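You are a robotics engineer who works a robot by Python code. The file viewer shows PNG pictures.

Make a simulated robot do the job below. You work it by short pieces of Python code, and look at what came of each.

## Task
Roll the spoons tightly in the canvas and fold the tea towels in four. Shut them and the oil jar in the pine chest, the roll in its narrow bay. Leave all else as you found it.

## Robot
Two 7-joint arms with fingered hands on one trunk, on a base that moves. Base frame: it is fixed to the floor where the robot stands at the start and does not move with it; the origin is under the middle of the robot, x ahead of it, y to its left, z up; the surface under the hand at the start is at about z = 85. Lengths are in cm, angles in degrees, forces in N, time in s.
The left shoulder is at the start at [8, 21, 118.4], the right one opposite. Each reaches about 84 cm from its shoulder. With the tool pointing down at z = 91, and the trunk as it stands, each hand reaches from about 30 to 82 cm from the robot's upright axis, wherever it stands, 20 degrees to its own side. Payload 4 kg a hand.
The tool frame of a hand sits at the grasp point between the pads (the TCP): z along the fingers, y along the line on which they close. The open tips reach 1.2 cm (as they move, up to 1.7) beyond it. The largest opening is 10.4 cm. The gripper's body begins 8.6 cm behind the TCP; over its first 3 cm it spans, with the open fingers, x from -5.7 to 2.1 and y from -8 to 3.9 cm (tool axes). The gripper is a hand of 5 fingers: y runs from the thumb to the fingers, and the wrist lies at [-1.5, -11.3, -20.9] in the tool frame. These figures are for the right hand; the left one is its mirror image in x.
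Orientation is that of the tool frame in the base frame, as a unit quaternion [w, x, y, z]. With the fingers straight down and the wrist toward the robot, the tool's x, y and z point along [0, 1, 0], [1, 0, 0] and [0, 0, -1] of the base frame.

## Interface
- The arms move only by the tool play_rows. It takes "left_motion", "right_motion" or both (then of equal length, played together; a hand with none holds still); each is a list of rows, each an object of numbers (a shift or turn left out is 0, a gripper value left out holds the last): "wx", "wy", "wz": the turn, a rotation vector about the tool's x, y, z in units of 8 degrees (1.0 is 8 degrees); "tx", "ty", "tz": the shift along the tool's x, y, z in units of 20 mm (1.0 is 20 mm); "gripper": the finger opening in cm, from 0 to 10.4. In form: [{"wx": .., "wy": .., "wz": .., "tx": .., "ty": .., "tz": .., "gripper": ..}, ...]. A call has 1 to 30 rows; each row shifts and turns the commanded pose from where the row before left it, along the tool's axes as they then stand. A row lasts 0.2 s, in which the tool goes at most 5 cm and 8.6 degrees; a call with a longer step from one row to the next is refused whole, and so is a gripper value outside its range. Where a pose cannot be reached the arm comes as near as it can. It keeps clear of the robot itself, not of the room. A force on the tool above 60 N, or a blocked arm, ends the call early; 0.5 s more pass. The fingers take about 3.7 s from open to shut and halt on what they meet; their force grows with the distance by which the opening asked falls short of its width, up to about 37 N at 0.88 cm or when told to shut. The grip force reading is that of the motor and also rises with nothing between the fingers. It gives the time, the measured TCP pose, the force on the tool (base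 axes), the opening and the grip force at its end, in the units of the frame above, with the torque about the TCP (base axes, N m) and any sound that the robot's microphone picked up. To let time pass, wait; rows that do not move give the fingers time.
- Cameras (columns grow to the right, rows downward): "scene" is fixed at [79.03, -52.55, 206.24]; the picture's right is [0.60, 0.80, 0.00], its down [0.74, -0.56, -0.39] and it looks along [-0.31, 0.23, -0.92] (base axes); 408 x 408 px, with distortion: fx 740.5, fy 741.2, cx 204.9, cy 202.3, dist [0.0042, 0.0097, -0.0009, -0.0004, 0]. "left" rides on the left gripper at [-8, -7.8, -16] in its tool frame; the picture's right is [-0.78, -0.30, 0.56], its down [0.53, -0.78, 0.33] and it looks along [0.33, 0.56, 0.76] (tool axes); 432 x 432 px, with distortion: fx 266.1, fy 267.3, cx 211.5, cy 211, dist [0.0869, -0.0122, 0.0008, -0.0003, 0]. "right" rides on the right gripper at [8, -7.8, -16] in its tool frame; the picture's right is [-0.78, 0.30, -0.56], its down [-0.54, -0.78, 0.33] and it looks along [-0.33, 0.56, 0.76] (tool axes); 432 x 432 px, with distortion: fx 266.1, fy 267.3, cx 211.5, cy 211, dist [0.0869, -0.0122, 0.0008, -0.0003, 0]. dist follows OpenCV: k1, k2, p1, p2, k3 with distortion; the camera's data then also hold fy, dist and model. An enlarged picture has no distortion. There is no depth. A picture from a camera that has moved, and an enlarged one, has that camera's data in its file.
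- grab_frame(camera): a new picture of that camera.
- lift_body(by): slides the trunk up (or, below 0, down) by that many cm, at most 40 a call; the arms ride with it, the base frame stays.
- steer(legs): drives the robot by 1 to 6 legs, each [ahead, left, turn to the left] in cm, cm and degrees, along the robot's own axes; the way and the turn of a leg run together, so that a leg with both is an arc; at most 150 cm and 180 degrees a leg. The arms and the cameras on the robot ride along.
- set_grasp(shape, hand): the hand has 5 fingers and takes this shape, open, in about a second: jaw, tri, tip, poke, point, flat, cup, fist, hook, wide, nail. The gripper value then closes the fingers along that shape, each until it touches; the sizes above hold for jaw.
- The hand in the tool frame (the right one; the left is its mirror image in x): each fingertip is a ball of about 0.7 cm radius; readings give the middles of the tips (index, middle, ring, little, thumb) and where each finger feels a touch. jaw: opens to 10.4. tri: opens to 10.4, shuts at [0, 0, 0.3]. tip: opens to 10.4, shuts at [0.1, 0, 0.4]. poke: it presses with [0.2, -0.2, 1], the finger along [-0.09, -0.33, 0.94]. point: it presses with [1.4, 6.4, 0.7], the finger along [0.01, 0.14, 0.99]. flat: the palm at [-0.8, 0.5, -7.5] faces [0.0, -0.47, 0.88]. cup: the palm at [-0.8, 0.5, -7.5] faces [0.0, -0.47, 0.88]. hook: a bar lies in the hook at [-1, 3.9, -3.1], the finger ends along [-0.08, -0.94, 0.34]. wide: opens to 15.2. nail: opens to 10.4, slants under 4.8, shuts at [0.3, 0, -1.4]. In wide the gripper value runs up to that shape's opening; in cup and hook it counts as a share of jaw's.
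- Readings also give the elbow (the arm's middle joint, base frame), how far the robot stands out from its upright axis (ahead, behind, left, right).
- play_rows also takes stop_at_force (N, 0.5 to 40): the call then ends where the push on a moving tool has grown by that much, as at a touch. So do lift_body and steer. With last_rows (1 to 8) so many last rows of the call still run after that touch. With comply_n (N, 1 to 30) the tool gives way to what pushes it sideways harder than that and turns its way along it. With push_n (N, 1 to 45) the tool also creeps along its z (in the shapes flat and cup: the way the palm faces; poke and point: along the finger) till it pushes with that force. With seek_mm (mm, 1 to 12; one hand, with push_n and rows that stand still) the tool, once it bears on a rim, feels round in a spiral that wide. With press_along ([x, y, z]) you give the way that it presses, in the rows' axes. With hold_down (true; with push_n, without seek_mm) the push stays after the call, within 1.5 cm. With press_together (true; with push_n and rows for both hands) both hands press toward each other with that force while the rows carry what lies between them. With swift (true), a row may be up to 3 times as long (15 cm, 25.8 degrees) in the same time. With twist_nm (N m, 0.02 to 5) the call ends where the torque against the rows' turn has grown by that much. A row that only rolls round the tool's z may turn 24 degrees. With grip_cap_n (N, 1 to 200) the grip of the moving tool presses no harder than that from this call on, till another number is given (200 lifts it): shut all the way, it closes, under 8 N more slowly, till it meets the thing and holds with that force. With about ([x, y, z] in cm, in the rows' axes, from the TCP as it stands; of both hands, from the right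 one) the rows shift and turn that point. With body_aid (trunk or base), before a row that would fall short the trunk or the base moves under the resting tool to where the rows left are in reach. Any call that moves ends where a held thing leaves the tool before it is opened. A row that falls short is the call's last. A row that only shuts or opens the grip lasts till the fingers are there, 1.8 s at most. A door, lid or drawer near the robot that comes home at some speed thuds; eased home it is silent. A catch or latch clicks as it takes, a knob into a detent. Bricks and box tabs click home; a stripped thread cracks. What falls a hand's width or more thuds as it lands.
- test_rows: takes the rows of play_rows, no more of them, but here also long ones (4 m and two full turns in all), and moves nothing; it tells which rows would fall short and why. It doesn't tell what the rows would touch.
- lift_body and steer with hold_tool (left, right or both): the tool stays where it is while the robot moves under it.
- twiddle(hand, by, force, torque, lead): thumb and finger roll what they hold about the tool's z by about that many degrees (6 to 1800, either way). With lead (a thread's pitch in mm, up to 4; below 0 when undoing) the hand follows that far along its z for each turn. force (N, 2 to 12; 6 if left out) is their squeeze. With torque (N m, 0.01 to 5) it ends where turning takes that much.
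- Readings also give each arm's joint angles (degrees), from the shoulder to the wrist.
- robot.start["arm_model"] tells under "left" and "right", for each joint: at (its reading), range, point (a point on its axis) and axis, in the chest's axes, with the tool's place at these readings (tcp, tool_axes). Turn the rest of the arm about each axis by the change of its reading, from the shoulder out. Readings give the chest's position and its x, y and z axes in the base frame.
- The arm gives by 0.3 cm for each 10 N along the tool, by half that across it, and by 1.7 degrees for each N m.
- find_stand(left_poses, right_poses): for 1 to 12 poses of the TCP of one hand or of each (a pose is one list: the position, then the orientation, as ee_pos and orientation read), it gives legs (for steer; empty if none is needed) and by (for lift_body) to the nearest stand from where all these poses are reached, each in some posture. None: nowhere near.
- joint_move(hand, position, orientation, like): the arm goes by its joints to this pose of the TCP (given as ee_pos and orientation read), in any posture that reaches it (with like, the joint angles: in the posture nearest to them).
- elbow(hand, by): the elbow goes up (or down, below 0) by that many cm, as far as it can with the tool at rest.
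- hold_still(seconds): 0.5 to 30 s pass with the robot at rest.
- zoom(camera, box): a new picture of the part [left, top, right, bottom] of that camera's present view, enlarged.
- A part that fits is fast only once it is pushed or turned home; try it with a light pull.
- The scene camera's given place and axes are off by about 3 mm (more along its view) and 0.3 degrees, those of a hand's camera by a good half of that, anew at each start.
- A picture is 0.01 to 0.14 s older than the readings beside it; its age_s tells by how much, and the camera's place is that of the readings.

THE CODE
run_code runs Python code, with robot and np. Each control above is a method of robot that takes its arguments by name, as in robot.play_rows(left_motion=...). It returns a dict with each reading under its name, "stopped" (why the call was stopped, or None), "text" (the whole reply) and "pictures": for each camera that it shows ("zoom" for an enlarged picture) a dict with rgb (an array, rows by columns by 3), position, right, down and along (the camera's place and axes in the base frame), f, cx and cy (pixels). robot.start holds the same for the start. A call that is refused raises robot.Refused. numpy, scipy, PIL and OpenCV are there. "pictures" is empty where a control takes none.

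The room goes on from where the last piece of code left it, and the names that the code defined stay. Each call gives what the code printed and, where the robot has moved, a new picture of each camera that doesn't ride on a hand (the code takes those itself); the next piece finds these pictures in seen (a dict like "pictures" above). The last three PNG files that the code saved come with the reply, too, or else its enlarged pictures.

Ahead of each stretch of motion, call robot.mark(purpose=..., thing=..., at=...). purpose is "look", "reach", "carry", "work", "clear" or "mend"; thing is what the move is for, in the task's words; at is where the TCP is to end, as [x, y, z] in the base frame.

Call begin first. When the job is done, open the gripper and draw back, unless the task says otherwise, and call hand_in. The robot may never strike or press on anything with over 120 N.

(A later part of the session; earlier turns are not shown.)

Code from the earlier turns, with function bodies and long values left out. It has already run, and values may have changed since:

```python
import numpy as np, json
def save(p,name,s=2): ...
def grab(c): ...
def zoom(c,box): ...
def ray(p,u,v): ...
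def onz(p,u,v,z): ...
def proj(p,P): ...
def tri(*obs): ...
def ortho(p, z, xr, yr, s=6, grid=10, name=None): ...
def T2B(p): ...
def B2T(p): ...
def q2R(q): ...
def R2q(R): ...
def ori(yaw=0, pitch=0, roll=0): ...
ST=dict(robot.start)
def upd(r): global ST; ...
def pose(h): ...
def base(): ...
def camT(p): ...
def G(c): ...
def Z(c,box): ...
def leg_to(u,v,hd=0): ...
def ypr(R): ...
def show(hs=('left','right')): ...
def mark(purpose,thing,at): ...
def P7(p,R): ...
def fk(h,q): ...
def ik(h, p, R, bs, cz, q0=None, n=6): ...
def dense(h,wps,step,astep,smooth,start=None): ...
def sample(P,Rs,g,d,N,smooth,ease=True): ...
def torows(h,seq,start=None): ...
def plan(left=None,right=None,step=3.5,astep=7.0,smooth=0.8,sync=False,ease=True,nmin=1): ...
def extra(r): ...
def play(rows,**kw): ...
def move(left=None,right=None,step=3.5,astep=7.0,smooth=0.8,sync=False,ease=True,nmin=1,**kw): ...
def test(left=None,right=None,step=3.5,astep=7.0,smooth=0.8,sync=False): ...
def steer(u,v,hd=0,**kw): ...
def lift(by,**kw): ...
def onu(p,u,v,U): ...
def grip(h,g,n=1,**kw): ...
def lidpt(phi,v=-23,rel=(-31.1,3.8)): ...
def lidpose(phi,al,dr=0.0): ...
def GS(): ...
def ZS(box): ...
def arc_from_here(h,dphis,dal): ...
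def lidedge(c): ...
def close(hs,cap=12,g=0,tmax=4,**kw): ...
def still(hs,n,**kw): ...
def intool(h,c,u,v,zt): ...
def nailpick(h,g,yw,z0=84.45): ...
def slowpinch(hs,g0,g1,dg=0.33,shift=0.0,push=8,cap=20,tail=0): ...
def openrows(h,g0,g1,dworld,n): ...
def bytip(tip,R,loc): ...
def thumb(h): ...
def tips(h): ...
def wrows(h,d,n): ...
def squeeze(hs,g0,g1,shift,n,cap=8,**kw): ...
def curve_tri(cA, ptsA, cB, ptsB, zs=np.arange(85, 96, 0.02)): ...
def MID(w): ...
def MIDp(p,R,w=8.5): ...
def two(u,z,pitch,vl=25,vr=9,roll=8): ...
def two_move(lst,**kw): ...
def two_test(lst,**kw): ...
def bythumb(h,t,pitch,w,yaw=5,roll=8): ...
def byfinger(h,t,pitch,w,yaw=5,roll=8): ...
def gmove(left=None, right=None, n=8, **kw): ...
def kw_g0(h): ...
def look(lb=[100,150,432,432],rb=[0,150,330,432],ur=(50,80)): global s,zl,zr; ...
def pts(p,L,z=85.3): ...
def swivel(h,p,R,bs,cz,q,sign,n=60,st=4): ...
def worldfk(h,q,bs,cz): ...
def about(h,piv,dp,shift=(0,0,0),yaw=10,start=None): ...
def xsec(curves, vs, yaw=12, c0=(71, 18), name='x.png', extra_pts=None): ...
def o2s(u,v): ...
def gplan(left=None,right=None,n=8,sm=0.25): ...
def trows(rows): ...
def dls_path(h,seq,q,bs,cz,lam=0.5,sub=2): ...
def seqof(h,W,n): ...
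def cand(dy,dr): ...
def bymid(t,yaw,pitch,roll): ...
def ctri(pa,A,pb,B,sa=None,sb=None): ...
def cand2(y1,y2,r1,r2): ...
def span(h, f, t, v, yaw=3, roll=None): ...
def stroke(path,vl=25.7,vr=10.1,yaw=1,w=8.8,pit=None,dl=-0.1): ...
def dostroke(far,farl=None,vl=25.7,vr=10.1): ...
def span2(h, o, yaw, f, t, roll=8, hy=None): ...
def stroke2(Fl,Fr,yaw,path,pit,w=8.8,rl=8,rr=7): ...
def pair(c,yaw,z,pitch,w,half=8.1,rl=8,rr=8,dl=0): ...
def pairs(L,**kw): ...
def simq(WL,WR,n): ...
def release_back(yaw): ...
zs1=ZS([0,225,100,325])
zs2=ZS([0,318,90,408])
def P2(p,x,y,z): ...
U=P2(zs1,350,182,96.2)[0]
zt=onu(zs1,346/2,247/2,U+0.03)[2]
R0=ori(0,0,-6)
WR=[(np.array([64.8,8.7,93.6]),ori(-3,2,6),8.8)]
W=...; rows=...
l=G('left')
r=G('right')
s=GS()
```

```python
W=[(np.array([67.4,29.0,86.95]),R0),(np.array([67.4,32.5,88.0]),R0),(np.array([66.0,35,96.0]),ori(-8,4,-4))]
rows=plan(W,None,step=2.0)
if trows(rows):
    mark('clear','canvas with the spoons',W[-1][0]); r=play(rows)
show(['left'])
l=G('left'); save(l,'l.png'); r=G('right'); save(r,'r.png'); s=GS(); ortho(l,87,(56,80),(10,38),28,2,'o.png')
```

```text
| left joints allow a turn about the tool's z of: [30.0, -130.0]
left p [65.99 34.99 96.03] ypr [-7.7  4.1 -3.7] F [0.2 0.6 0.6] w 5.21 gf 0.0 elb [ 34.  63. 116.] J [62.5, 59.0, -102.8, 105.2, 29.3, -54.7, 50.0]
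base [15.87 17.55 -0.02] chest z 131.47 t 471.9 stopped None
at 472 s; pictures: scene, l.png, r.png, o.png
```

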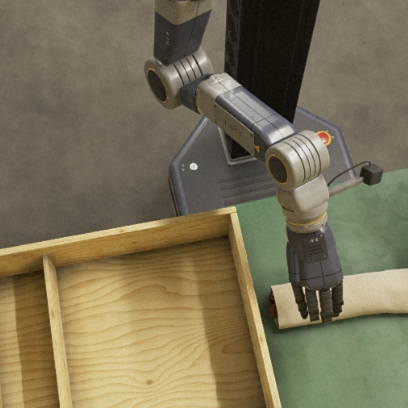

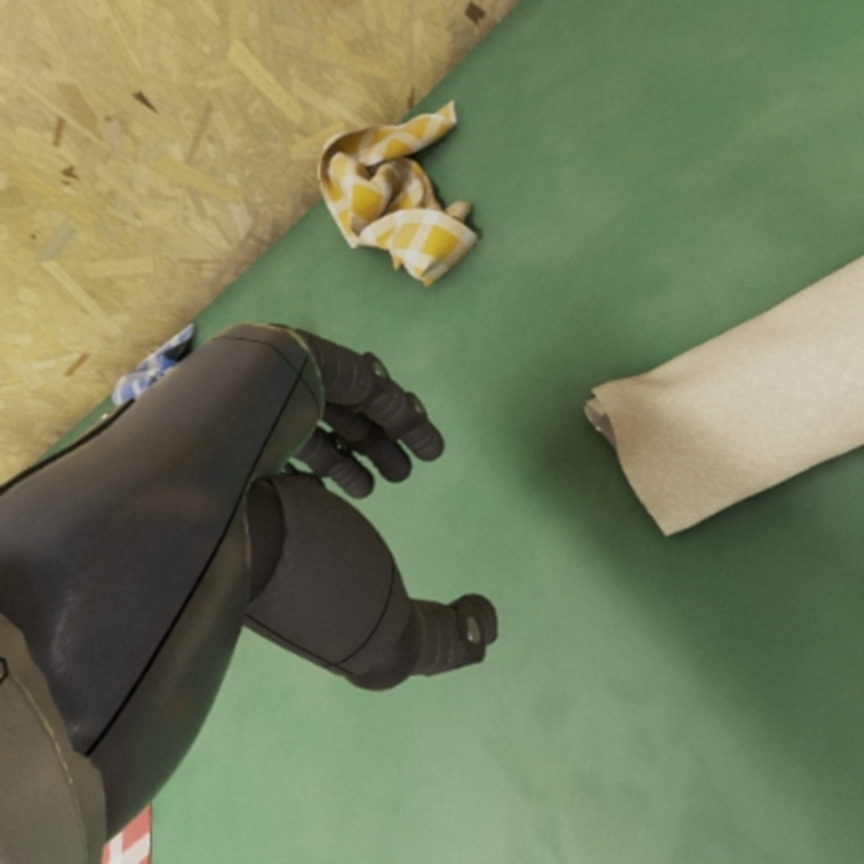

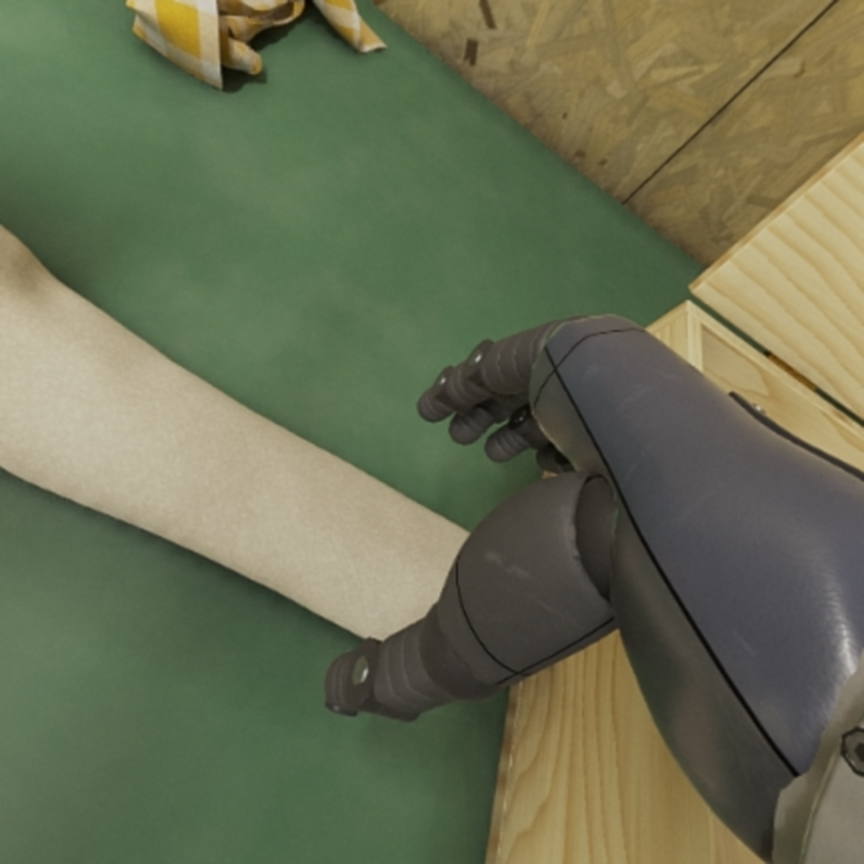

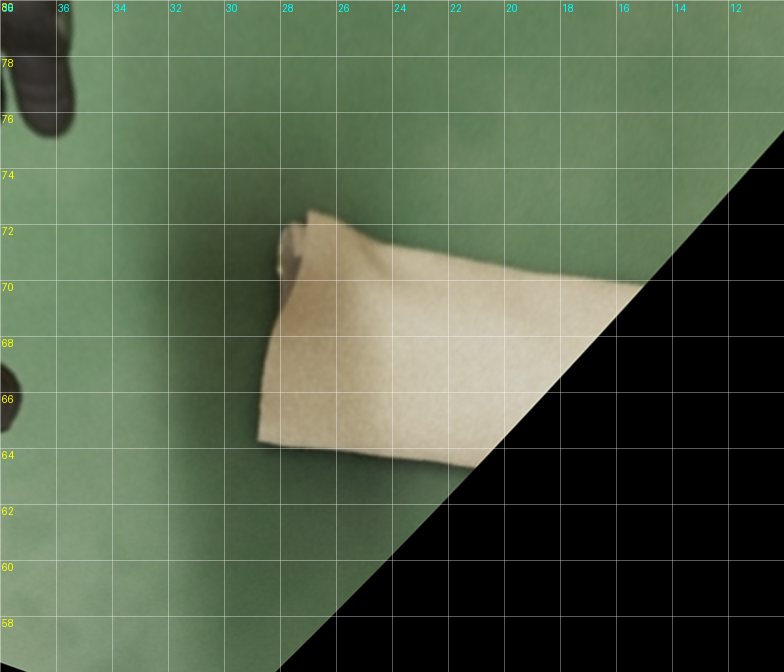

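```python
show(['left','right'])
print(base())
s=GS(); save(s,'s.png')
zr=G('right'); save(zr,'r.png')
zl=G('left'); save(zl,'l.png')
import inspect
```

```text
left p [65.99 34.99 96.03] ypr [-7.7  4.1 -3.7] F [0.2 0.6 0.6] w 5.21 gf 0.0 elb [ 34.  63. 116.] J [62.5, 59.0, -102.8, 105.2, 29.3, -54.7, 50.0]
right p [64.77  8.65 93.7 ] ypr [-3.1  2.3  6.1] F [-0.6 -0.1 -0.8] w 8.78 gf 0.0 elb [ 27.  -6. 102.] J [20.9, 10.5, -42.9, 102.7, -5.4, -72.5, 28.9]
base [15.87 17.55 -0.02] chest z 131.47 t 471.9 stopped None
(np.float64(15.86723255043495), np.float64(17.55042253595102), np.float64(-0.019999999999999574))
at 472 s; pictures: s.png, r.png, l.png
```

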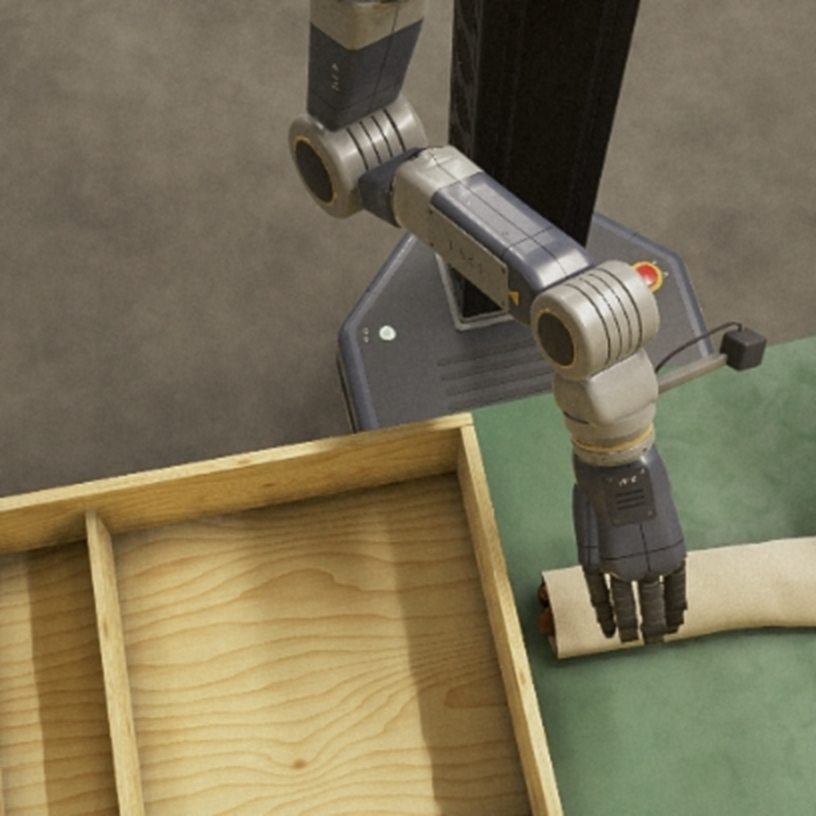

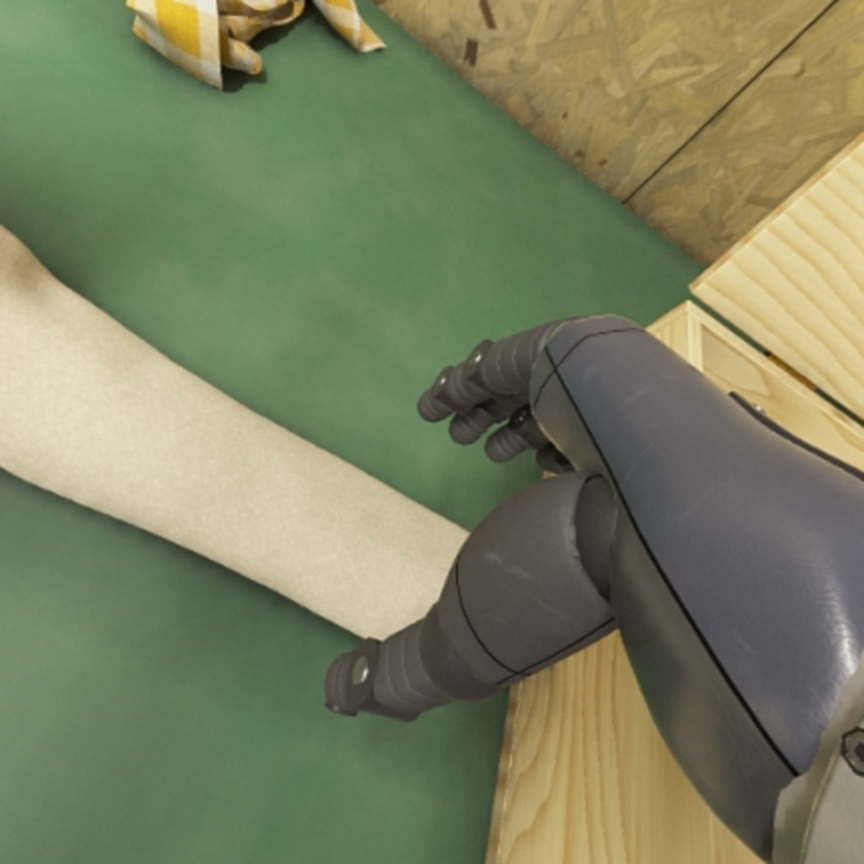

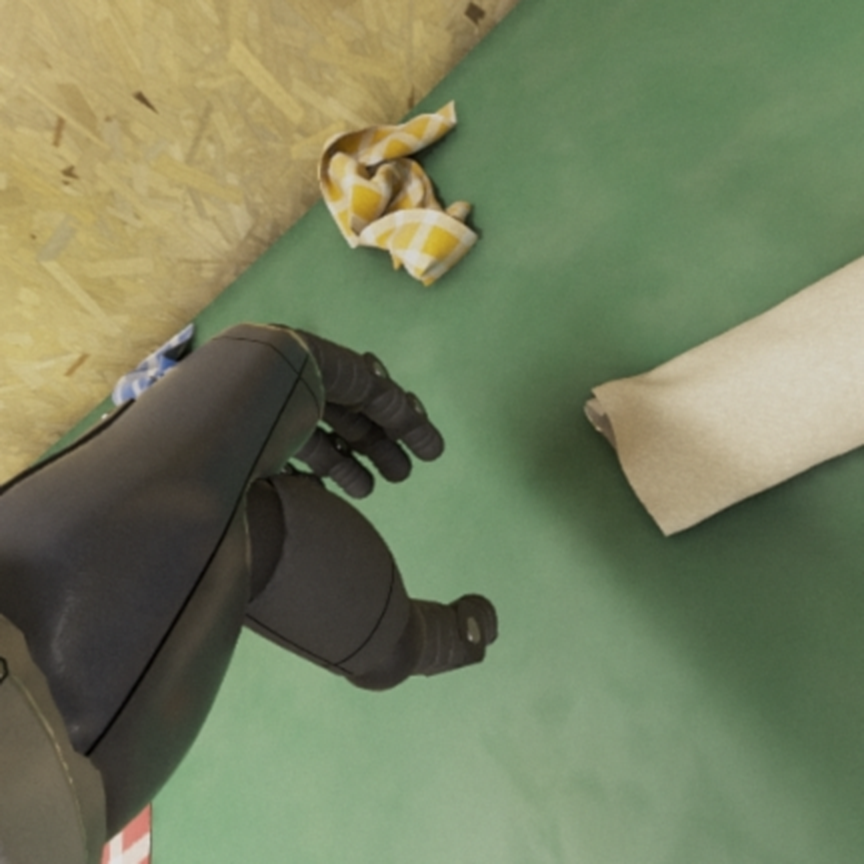

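```python
print(ori(0,0,0)); print(ori(0,20,0)); print(ori(0,0,10)); print(ori(30,0,0))
print(tips('right'))
print(ST.keys())
```

```text
[[ 0.  1.  0.]
 [ 1.  0.  0.]
 [ 0.  0. -1.]]
[[ 0.    0.94  0.34]
 [ 1.    0.    0.  ]
 [ 0.    0.34 -0.94]]
[[ 0.    1.    0.  ]
 [ 0.98  0.    0.17]
 [ 0.17  0.   -0.98]]
[[-0.5   0.87  0.  ]
 [ 0.87  0.5   0.  ]
 [ 0.    0.   -1.  ]]
[[69.95  9.05 93.61]
 [69.76  7.35 93.39]
 [69.74  5.55 93.55]
 [69.44  4.02 94.95]
 [59.57  8.98 93.19]]
dict_keys(['stopped', 'text', 'clock', 'left_ee_pos', 'left_orientation', 'left_ft_force', 'left_wrist_torque', 'left_width', 'left_gripper_force', 'left_shape', 'left_fingertips', 'left_joint angles', 'left_elbow', 'right_ee_pos', 'right_orientation', 'right_ft_force', 'right_wrist_torque', 'right_width', 'right_gripper_force', 'right_shape', 'right_fingertips', 'right_joint angles', 'right_elbow', 'trunk travel left (down, up)', 'robot x, y, heading', 'stands out', 'chest position', 'chest axes', 'pictures', 'arm_model', "left joints allow a turn about the tool's z of", "right joints allow a turn about the tool's z of", 'left_mean force', 'right_mean force', 'right_touch', 'stopped in row 6 (right hand)', 'stopped in row 5 (right hand)', 'left_touch', 'stopped in row 7 (right hand)', 'stopped in row 8 (left hand)', 'left hand out of reach, approached as far as the arm can', 'stopped in row 9 (left hand)', 'left_still pressing with', 'right_still pressing with'])
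at 472 s; pictures: none, as the robot has not moved
```

```python
R=ori(-5,0,5)
tgt=np.array([66.5,12.7,86.6])
mark('reach','canvas roll',tgt)
W=[(np.array([66.2,11.8,90.8]),ori(-4.5,0.5,5),9.6),(tgt,R,9.6)]
rows=gplan(None,W,6)
if trows(rows):
    play(rows); show(['right']); print(tips('right'))
    zr=G('right'); save(zr,'r.png'); zl=G('left'); save(zl,'l.png')
    s=GS(); ortho(s,86.5,(55,80),(-6,25),24,5,'o.png')
```

```text
| right joints allow a turn about the tool's z of: [140.0, -170.0]
right p [66.42 12.71 86.55] ypr [-5.1 -0.2  4.9] F [ 0.7 -0.9  0.3] w 9.67 gf 0.1 elb [ 30.  -6. 102.] J [12.0, 15.1, -44.8, 85.5, -9.8, -64.8, 43.1]
base [15.87 17.55 -0.02] chest z 131.47 t 473.7 stopped None
[[71.98 12.87 86.22]
 [71.86 11.19 86.01]
 [71.75  9.57 86.11]
 [71.44  7.89 87.89]
 [60.82 13.23 86.27]]
at 474 s; pictures: scene, r.png, l.png, o.png
```

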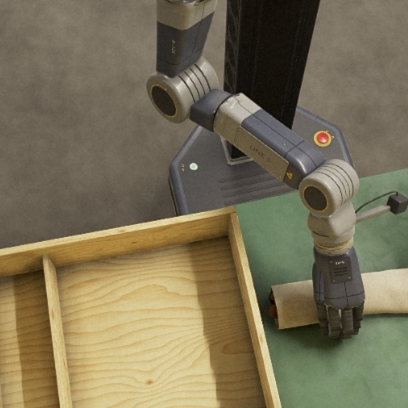

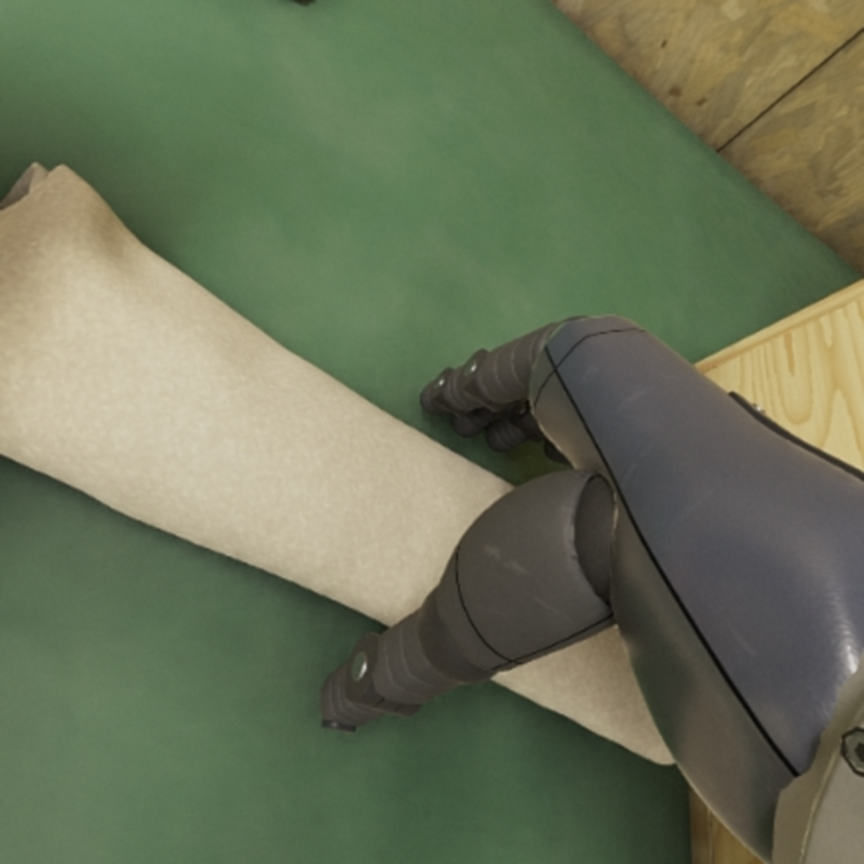

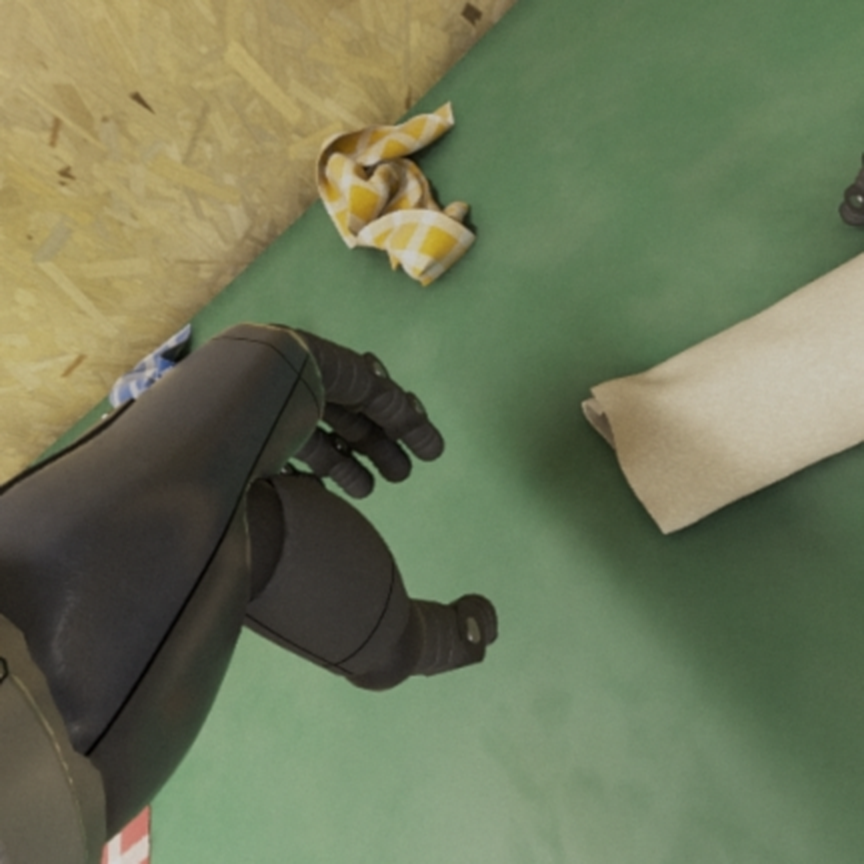

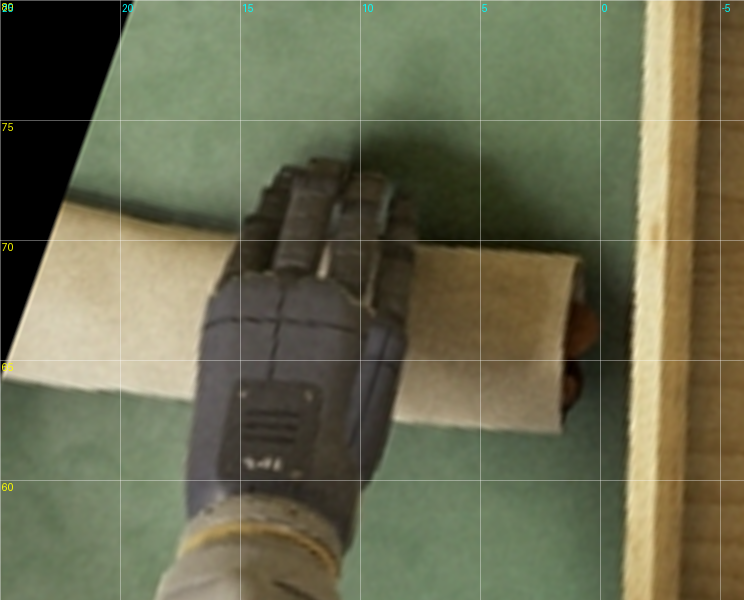

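```python
mark('reach','canvas roll',pose('right')[0])
r=close('right',cap=2,g=3.2,tmax=2)
show(['right']); print(ST.get('right_touch'))
zr=G('right'); save(zr,'r.png'); zl=G('left'); save(zl,'l.png')
s=GS(); ortho(s,86.5,(55,80),(-6,25),24,5,'o.png')
```

```text
| right joints allow a turn about the tool's z of: [140.0, -170.0]
right p [66.43 12.7  86.55] ypr [-5.1 -0.1  4.8] F [ 0.9 -1.1  0.4] w 3.42 gf 2.0 elb [ 30.  -6. 102.] J [12.1, 15.1, -44.8, 85.6, -9.8, -64.8, 43.0]
base [15.87 17.55 -0.02] chest z 131.47 t 475.5 stopped None
[None, None, None, None, [-0.28, -1.77, 0.26]]
at 476 s; pictures: scene, r.png, l.png, o.png
```

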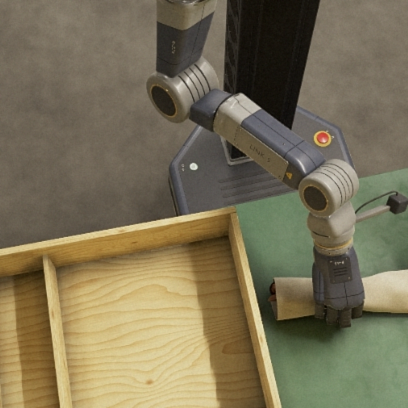

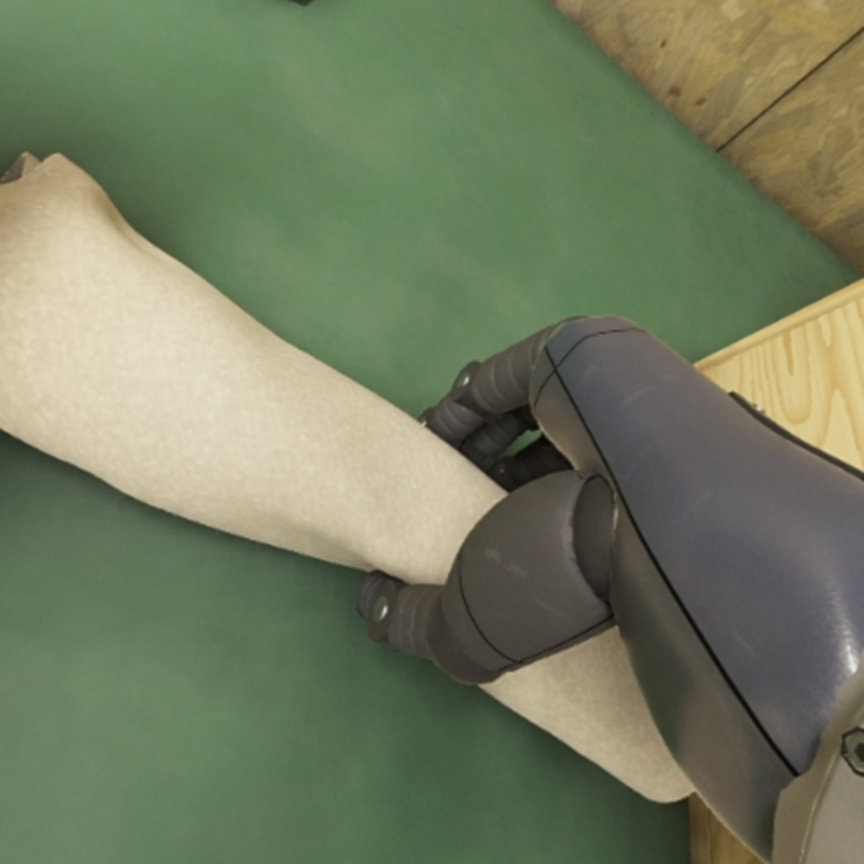

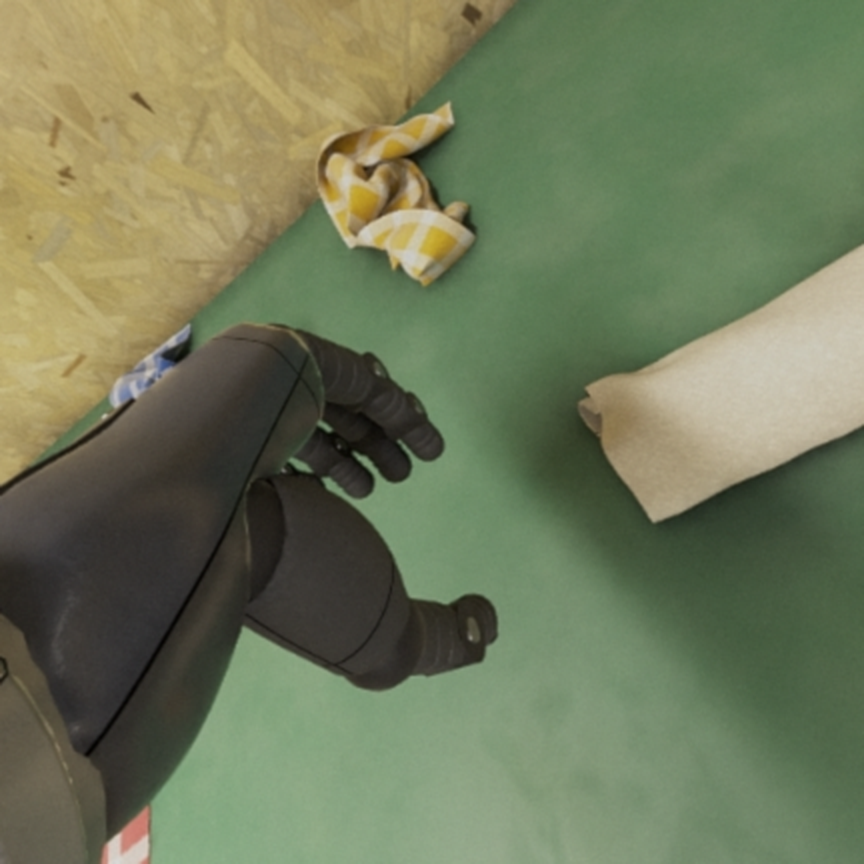

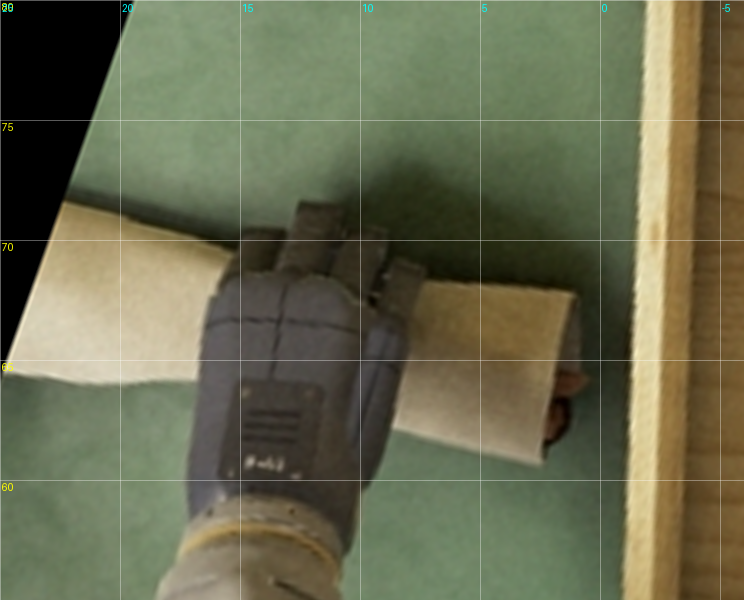

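```python
p,R=pose('right')
tgt=np.array([66.4,8.75,86.55])
mark('work','canvas roll',tgt)
W=[(np.array([66.4,10.8,86.55]),ori(1,0,5),3.2),(tgt,ori(3,0,5),3.2)]
rows=plan(None,[(w[0],w[1]) for w in W],step=0.6,astep=2)
if trows(rows):
    play(rows,stop_at_force=6); show(['right']); print(ST.get('right_touch'))
    zr=G('right'); save(zr,'r.png'); zl=G('left'); save(zl,'l.png')
    s=GS(); ortho(s,86.5,(55,80),(-6,25),24,5,'o.png')
```

```text
| right joints allow a turn about the tool's z of: [160.0, -170.0]
right p [66.44  8.71 86.57] ypr [3.1 0.  4.9] F [-0.3 -0.3  0. ] w 3.39 gf 2.1 elb [ 28.  -6. 102.] J [21.6, 11.3, -42.3, 88.6, -0.2, -60.3, 21.1]
base [15.87 17.55 -0.02] chest z 131.47 t 477.8 stopped None
[None, None, None, None, [-0.28, -1.77, 0.26]]
at 478 s; pictures: scene, r.png, l.png, o.png
```

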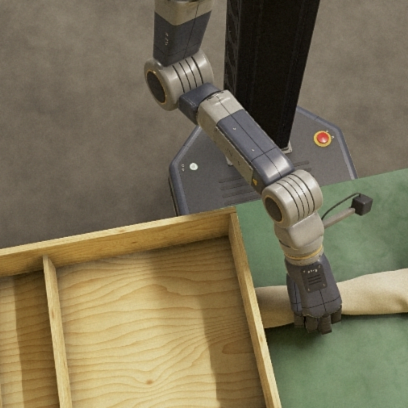

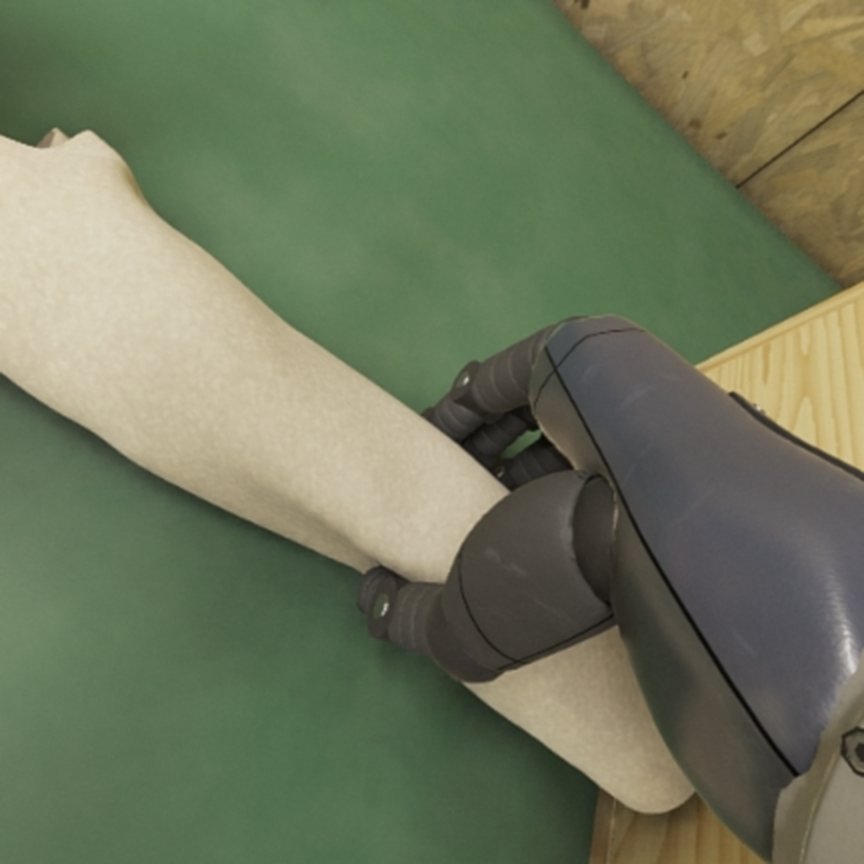

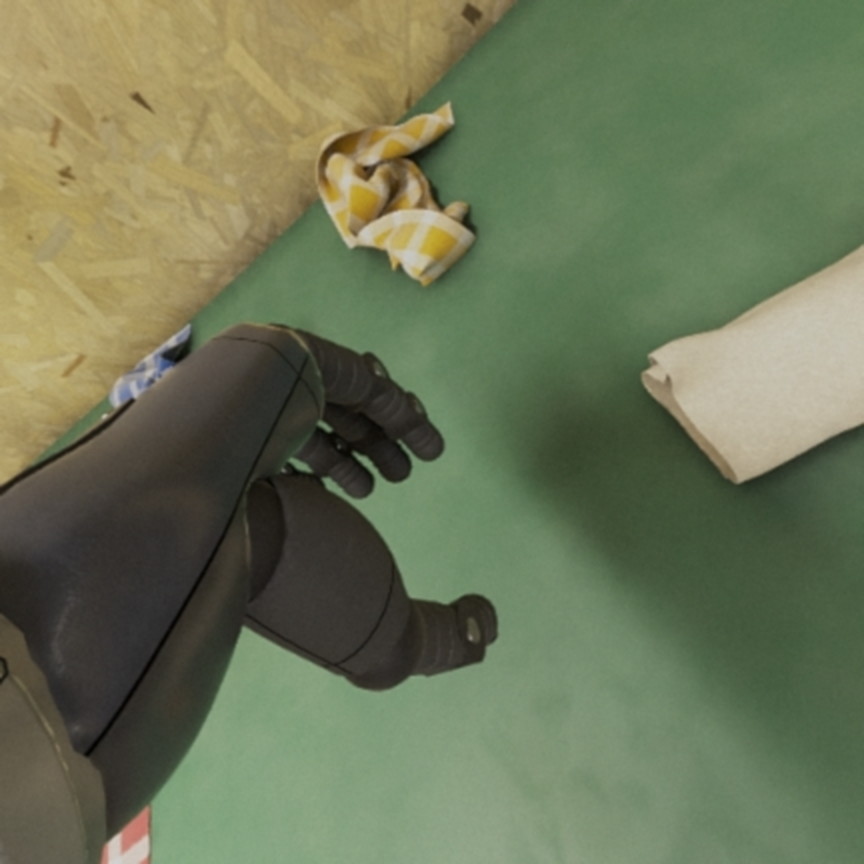

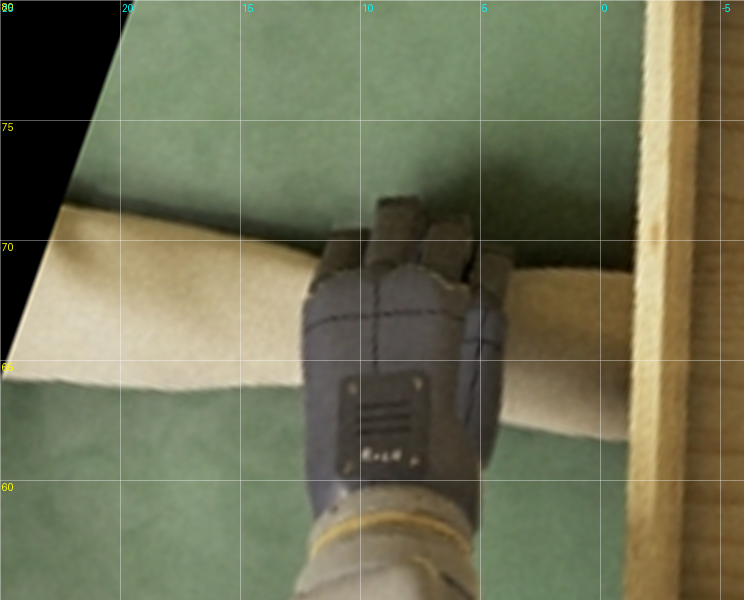

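```python
zr=Z('right',[230,312,380,432]); save(zr,'zr.png',1 if zr['rgb'].shape[0]>600 else 2)
zl=Z('left',[300,110,432,260]); save(zl,'zl.png',1 if zl['rgb'].shape[0]>600 else 2)
zr0=G('right')
for xy in [(600,787),(588,862)]: print(onz(zr0,xy[0]/2,xy[1]/2,85))
for xy in [(655,814),(692,795)]: print(onz(zr0,xy[0]/2,xy[1]/2,86.5),onz(zr0,xy[0]/2,xy[1]/2,87.5))
print(ST['right_fingertips'])
```

```text
[62.36 -2.9  85.  ]
[60.11 -2.73 85.  ]
[62.19 -4.02 86.5 ] [61.96 -2.9  87.5 ]
[63.41 -5.79 86.5 ] [63.11 -4.56 87.5 ]
[[0.57, 2.21, 0.37], [-1.05, 2.23, 0.37], [-2.8, 1.75, 0.04], [-4.3, 1.89, -1.2], [0.09, -2.47, 0.32]]
at 478 s; pictures: zr.png, zl.png
```

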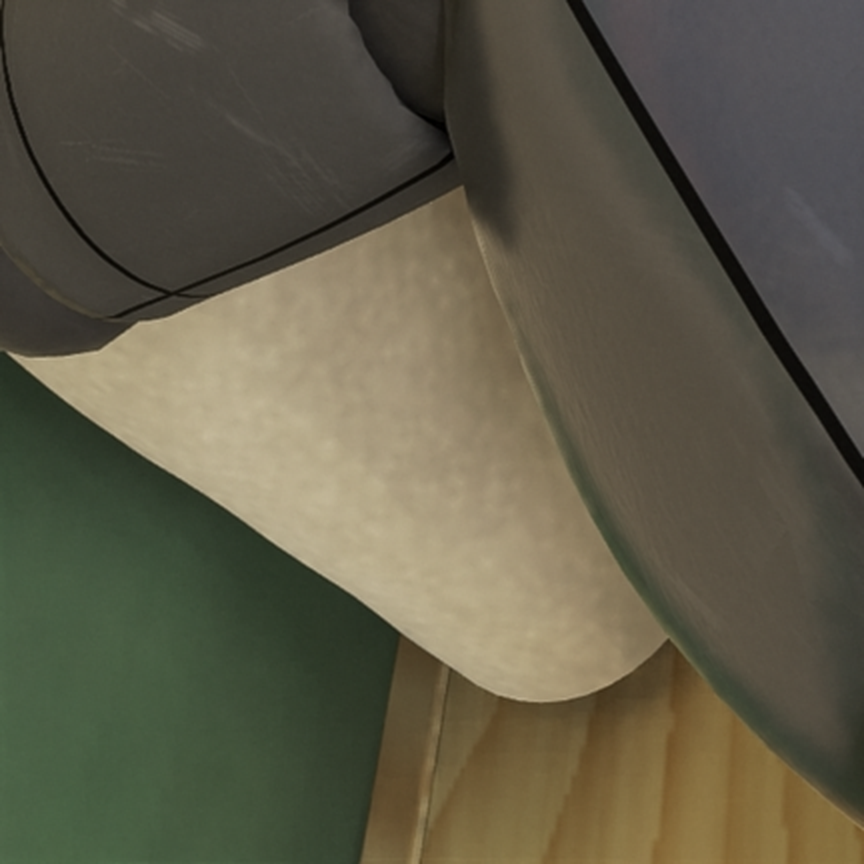

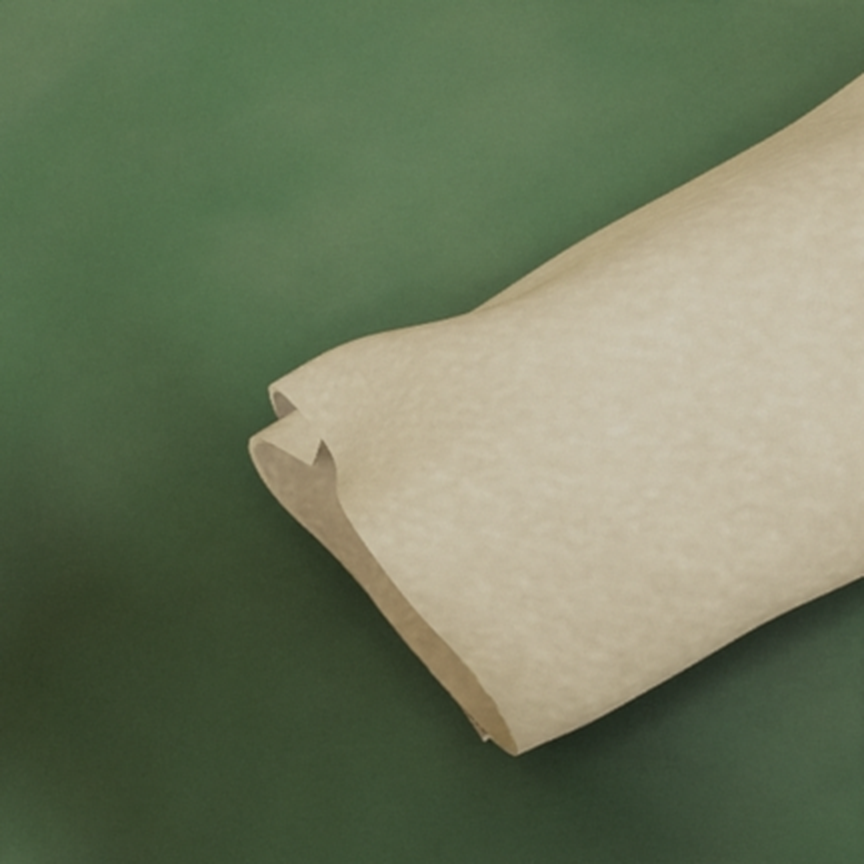

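```python
mark('reach','canvas roll',pose('right')[0])
r=close('right',cap=12,g=1.2,tmax=2)
show(['right']); print(ST.get('right_touch')); print(ST['right_fingertips'])
zr=G('right'); save(zr,'r.png'); zl=Z('left',[280,90,432,260]); save(zl,'zl.png',1)
s=GS(); ortho(s,86.5,(55,80),(-6,25),24,5,'o.png')
```

```text
| right joints allow a turn about the tool's z of: [160.0, -170.0]
right p [66.42  8.71 86.54] ypr [ 3.1 -0.   5. ] F [ 0.1  0.3 -0.7] w 2.07 gf 11.5 elb [ 28.  -6. 102.] J [21.6, 11.3, -42.3, 88.6, -0.3, -60.3, 21.2]
base [15.87 17.55 -0.02] chest z 131.47 t 479.2 stopped None
[None, None, None, None, [-0.28, -1.77, 0.26]]
[[0.54, 1.62, 0.42], [-1.11, 1.35, 0.3], [-2.79, 1.23, 0.08], [-4.23, 1.52, -1.15], [0.22, -1.2, 0.17]]
at 480 s; pictures: scene, r.png, zl.png, o.png
```

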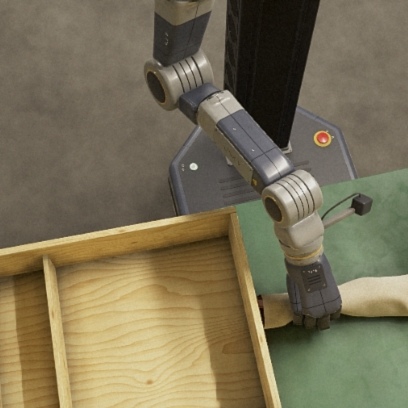

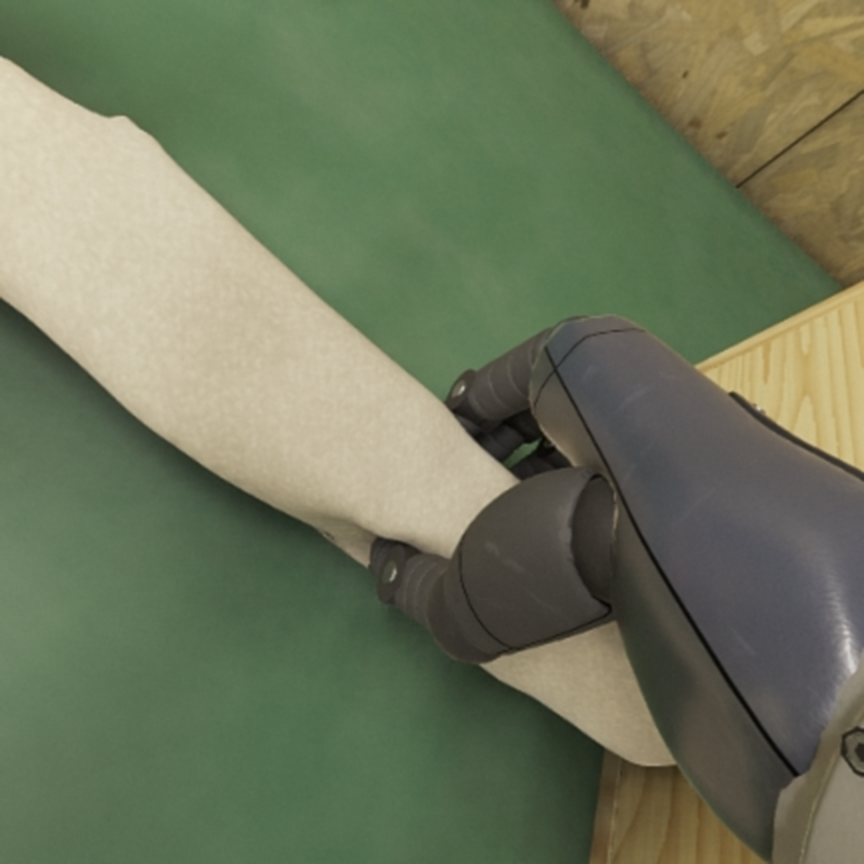

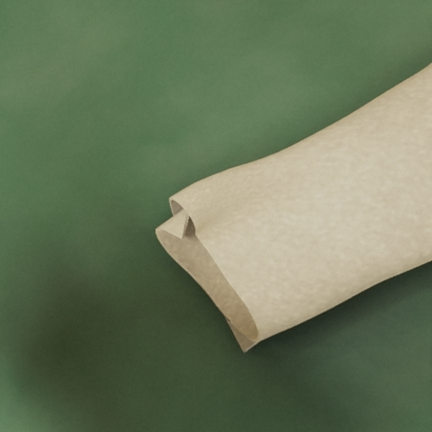

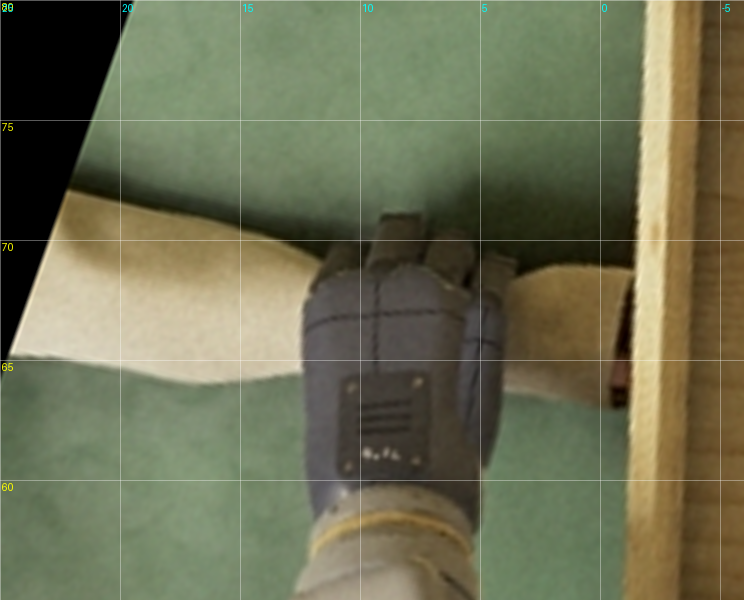

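```python
tgt=np.array([66.4,10.2,91.5])
mark('carry','canvas roll',tgt)
rows=plan(None,[(np.array([66.4,9.6,88.0]),ori(3,-1,4)),(tgt,ori(4,-5,2))],step=1.2,astep=3)
if trows(rows):
    play(rows); show(['right']); print(ST.get('right_touch'))
    zr=G('right'); save(zr,'r.png'); zl=Z('left',[262,60,432,260]); save(zl,'zl.png',2)
    s=GS(); ortho(s,91.5,(55,80),(-6,25),24,5,'o.png')
```

```text
| right joints allow a turn about the tool's z of: [150.0, -160.0]
right p [66.42 10.25 91.52] ypr [ 3.9 -5.3  1.9] F [-0.7 -0.2 -1.3] w 0.89 gf 1.8 elb [ 33.  -7. 103.] J [16.8, 21.6, -44.9, 91.4, 3.1, -77.1, 27.0]
base [15.87 17.55 -0.02] chest z 131.46 t 481.9 stopped None
[None, None, None, None, [-0.28, -1.77, 0.26]]
at 482 s; pictures: scene, r.png, zl.png, o.png
```

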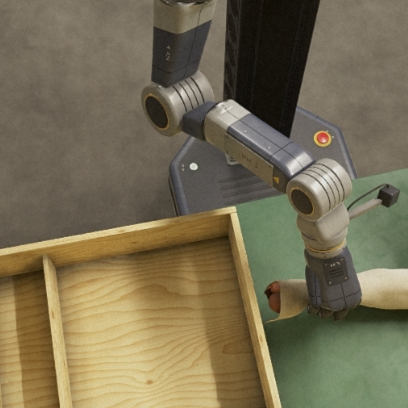

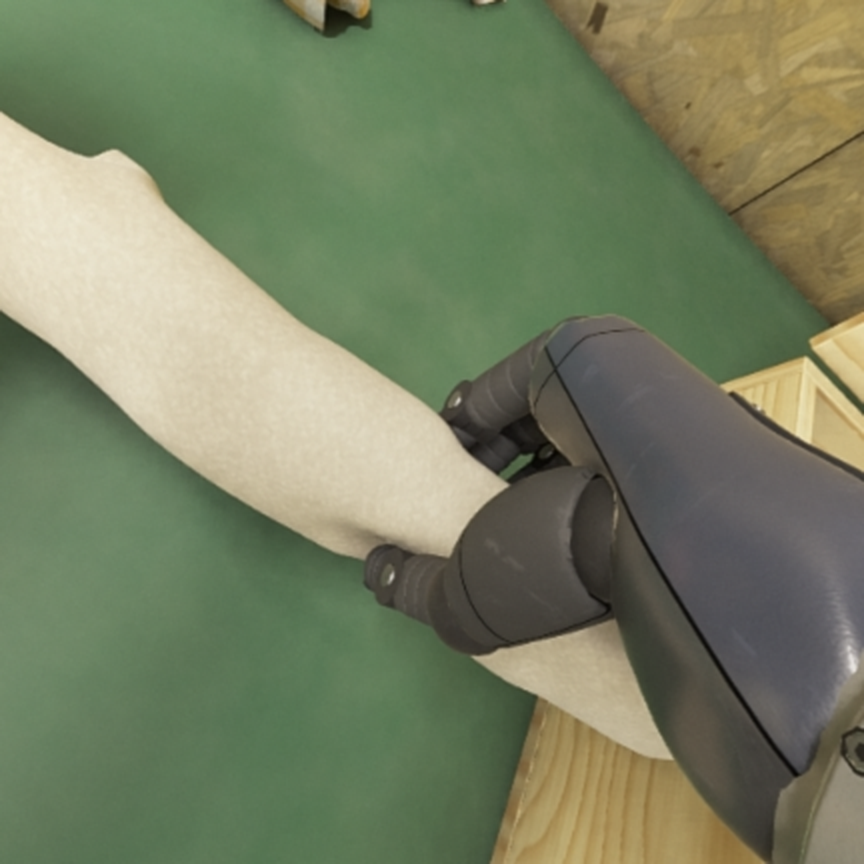

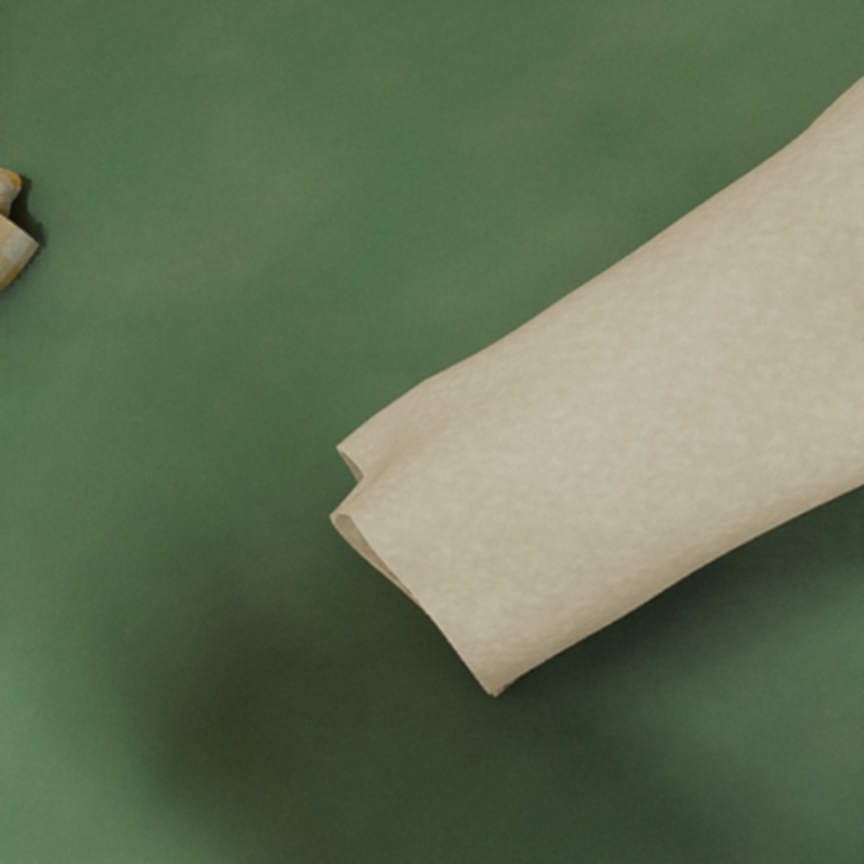

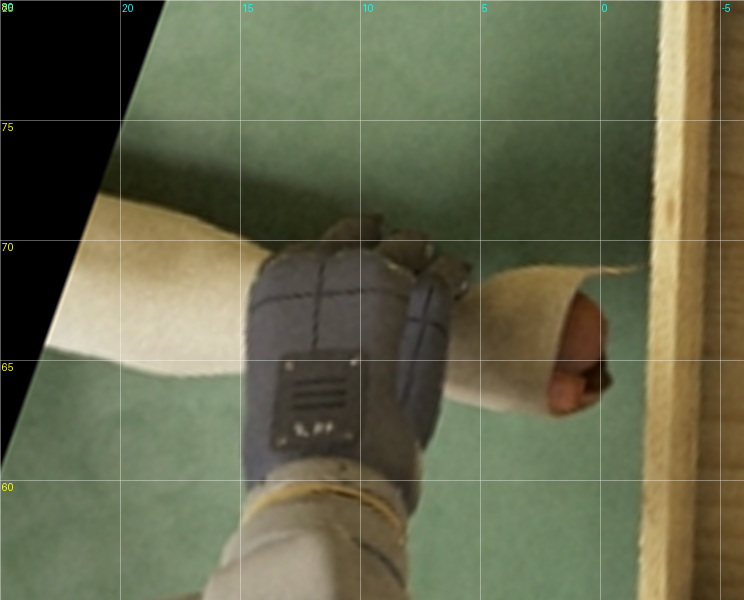

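```python
zs=ZS([255,255,345,345]); save(zs,'zs.png',2 if zs['rgb'].shape[0]<600 else 1)
zr=Z('right',[130,170,350,390]); save(zr,'zr.png',2 if zr['rgb'].shape[0]<600 else 1)
zl=G('left'); save(zl,'l.png')
print(ST['right_fingertips']); print(tips('right'))
```

```text
[[0.61, 1.32, 0.46], [-1.13, 1.08, 0.37], [-2.7, 0.58, -0.01], [-4.39, 0.77, -1.16], [0.03, -1.7, 0.4]]
[[67.65 10.96 90.96]
 [67.53  9.2  91.02]
 [67.17  7.59 91.39]
 [67.57  5.89 92.46]
 [64.69 10.17 91.28]]
at 482 s; pictures: zs.png, zr.png, l.png
```

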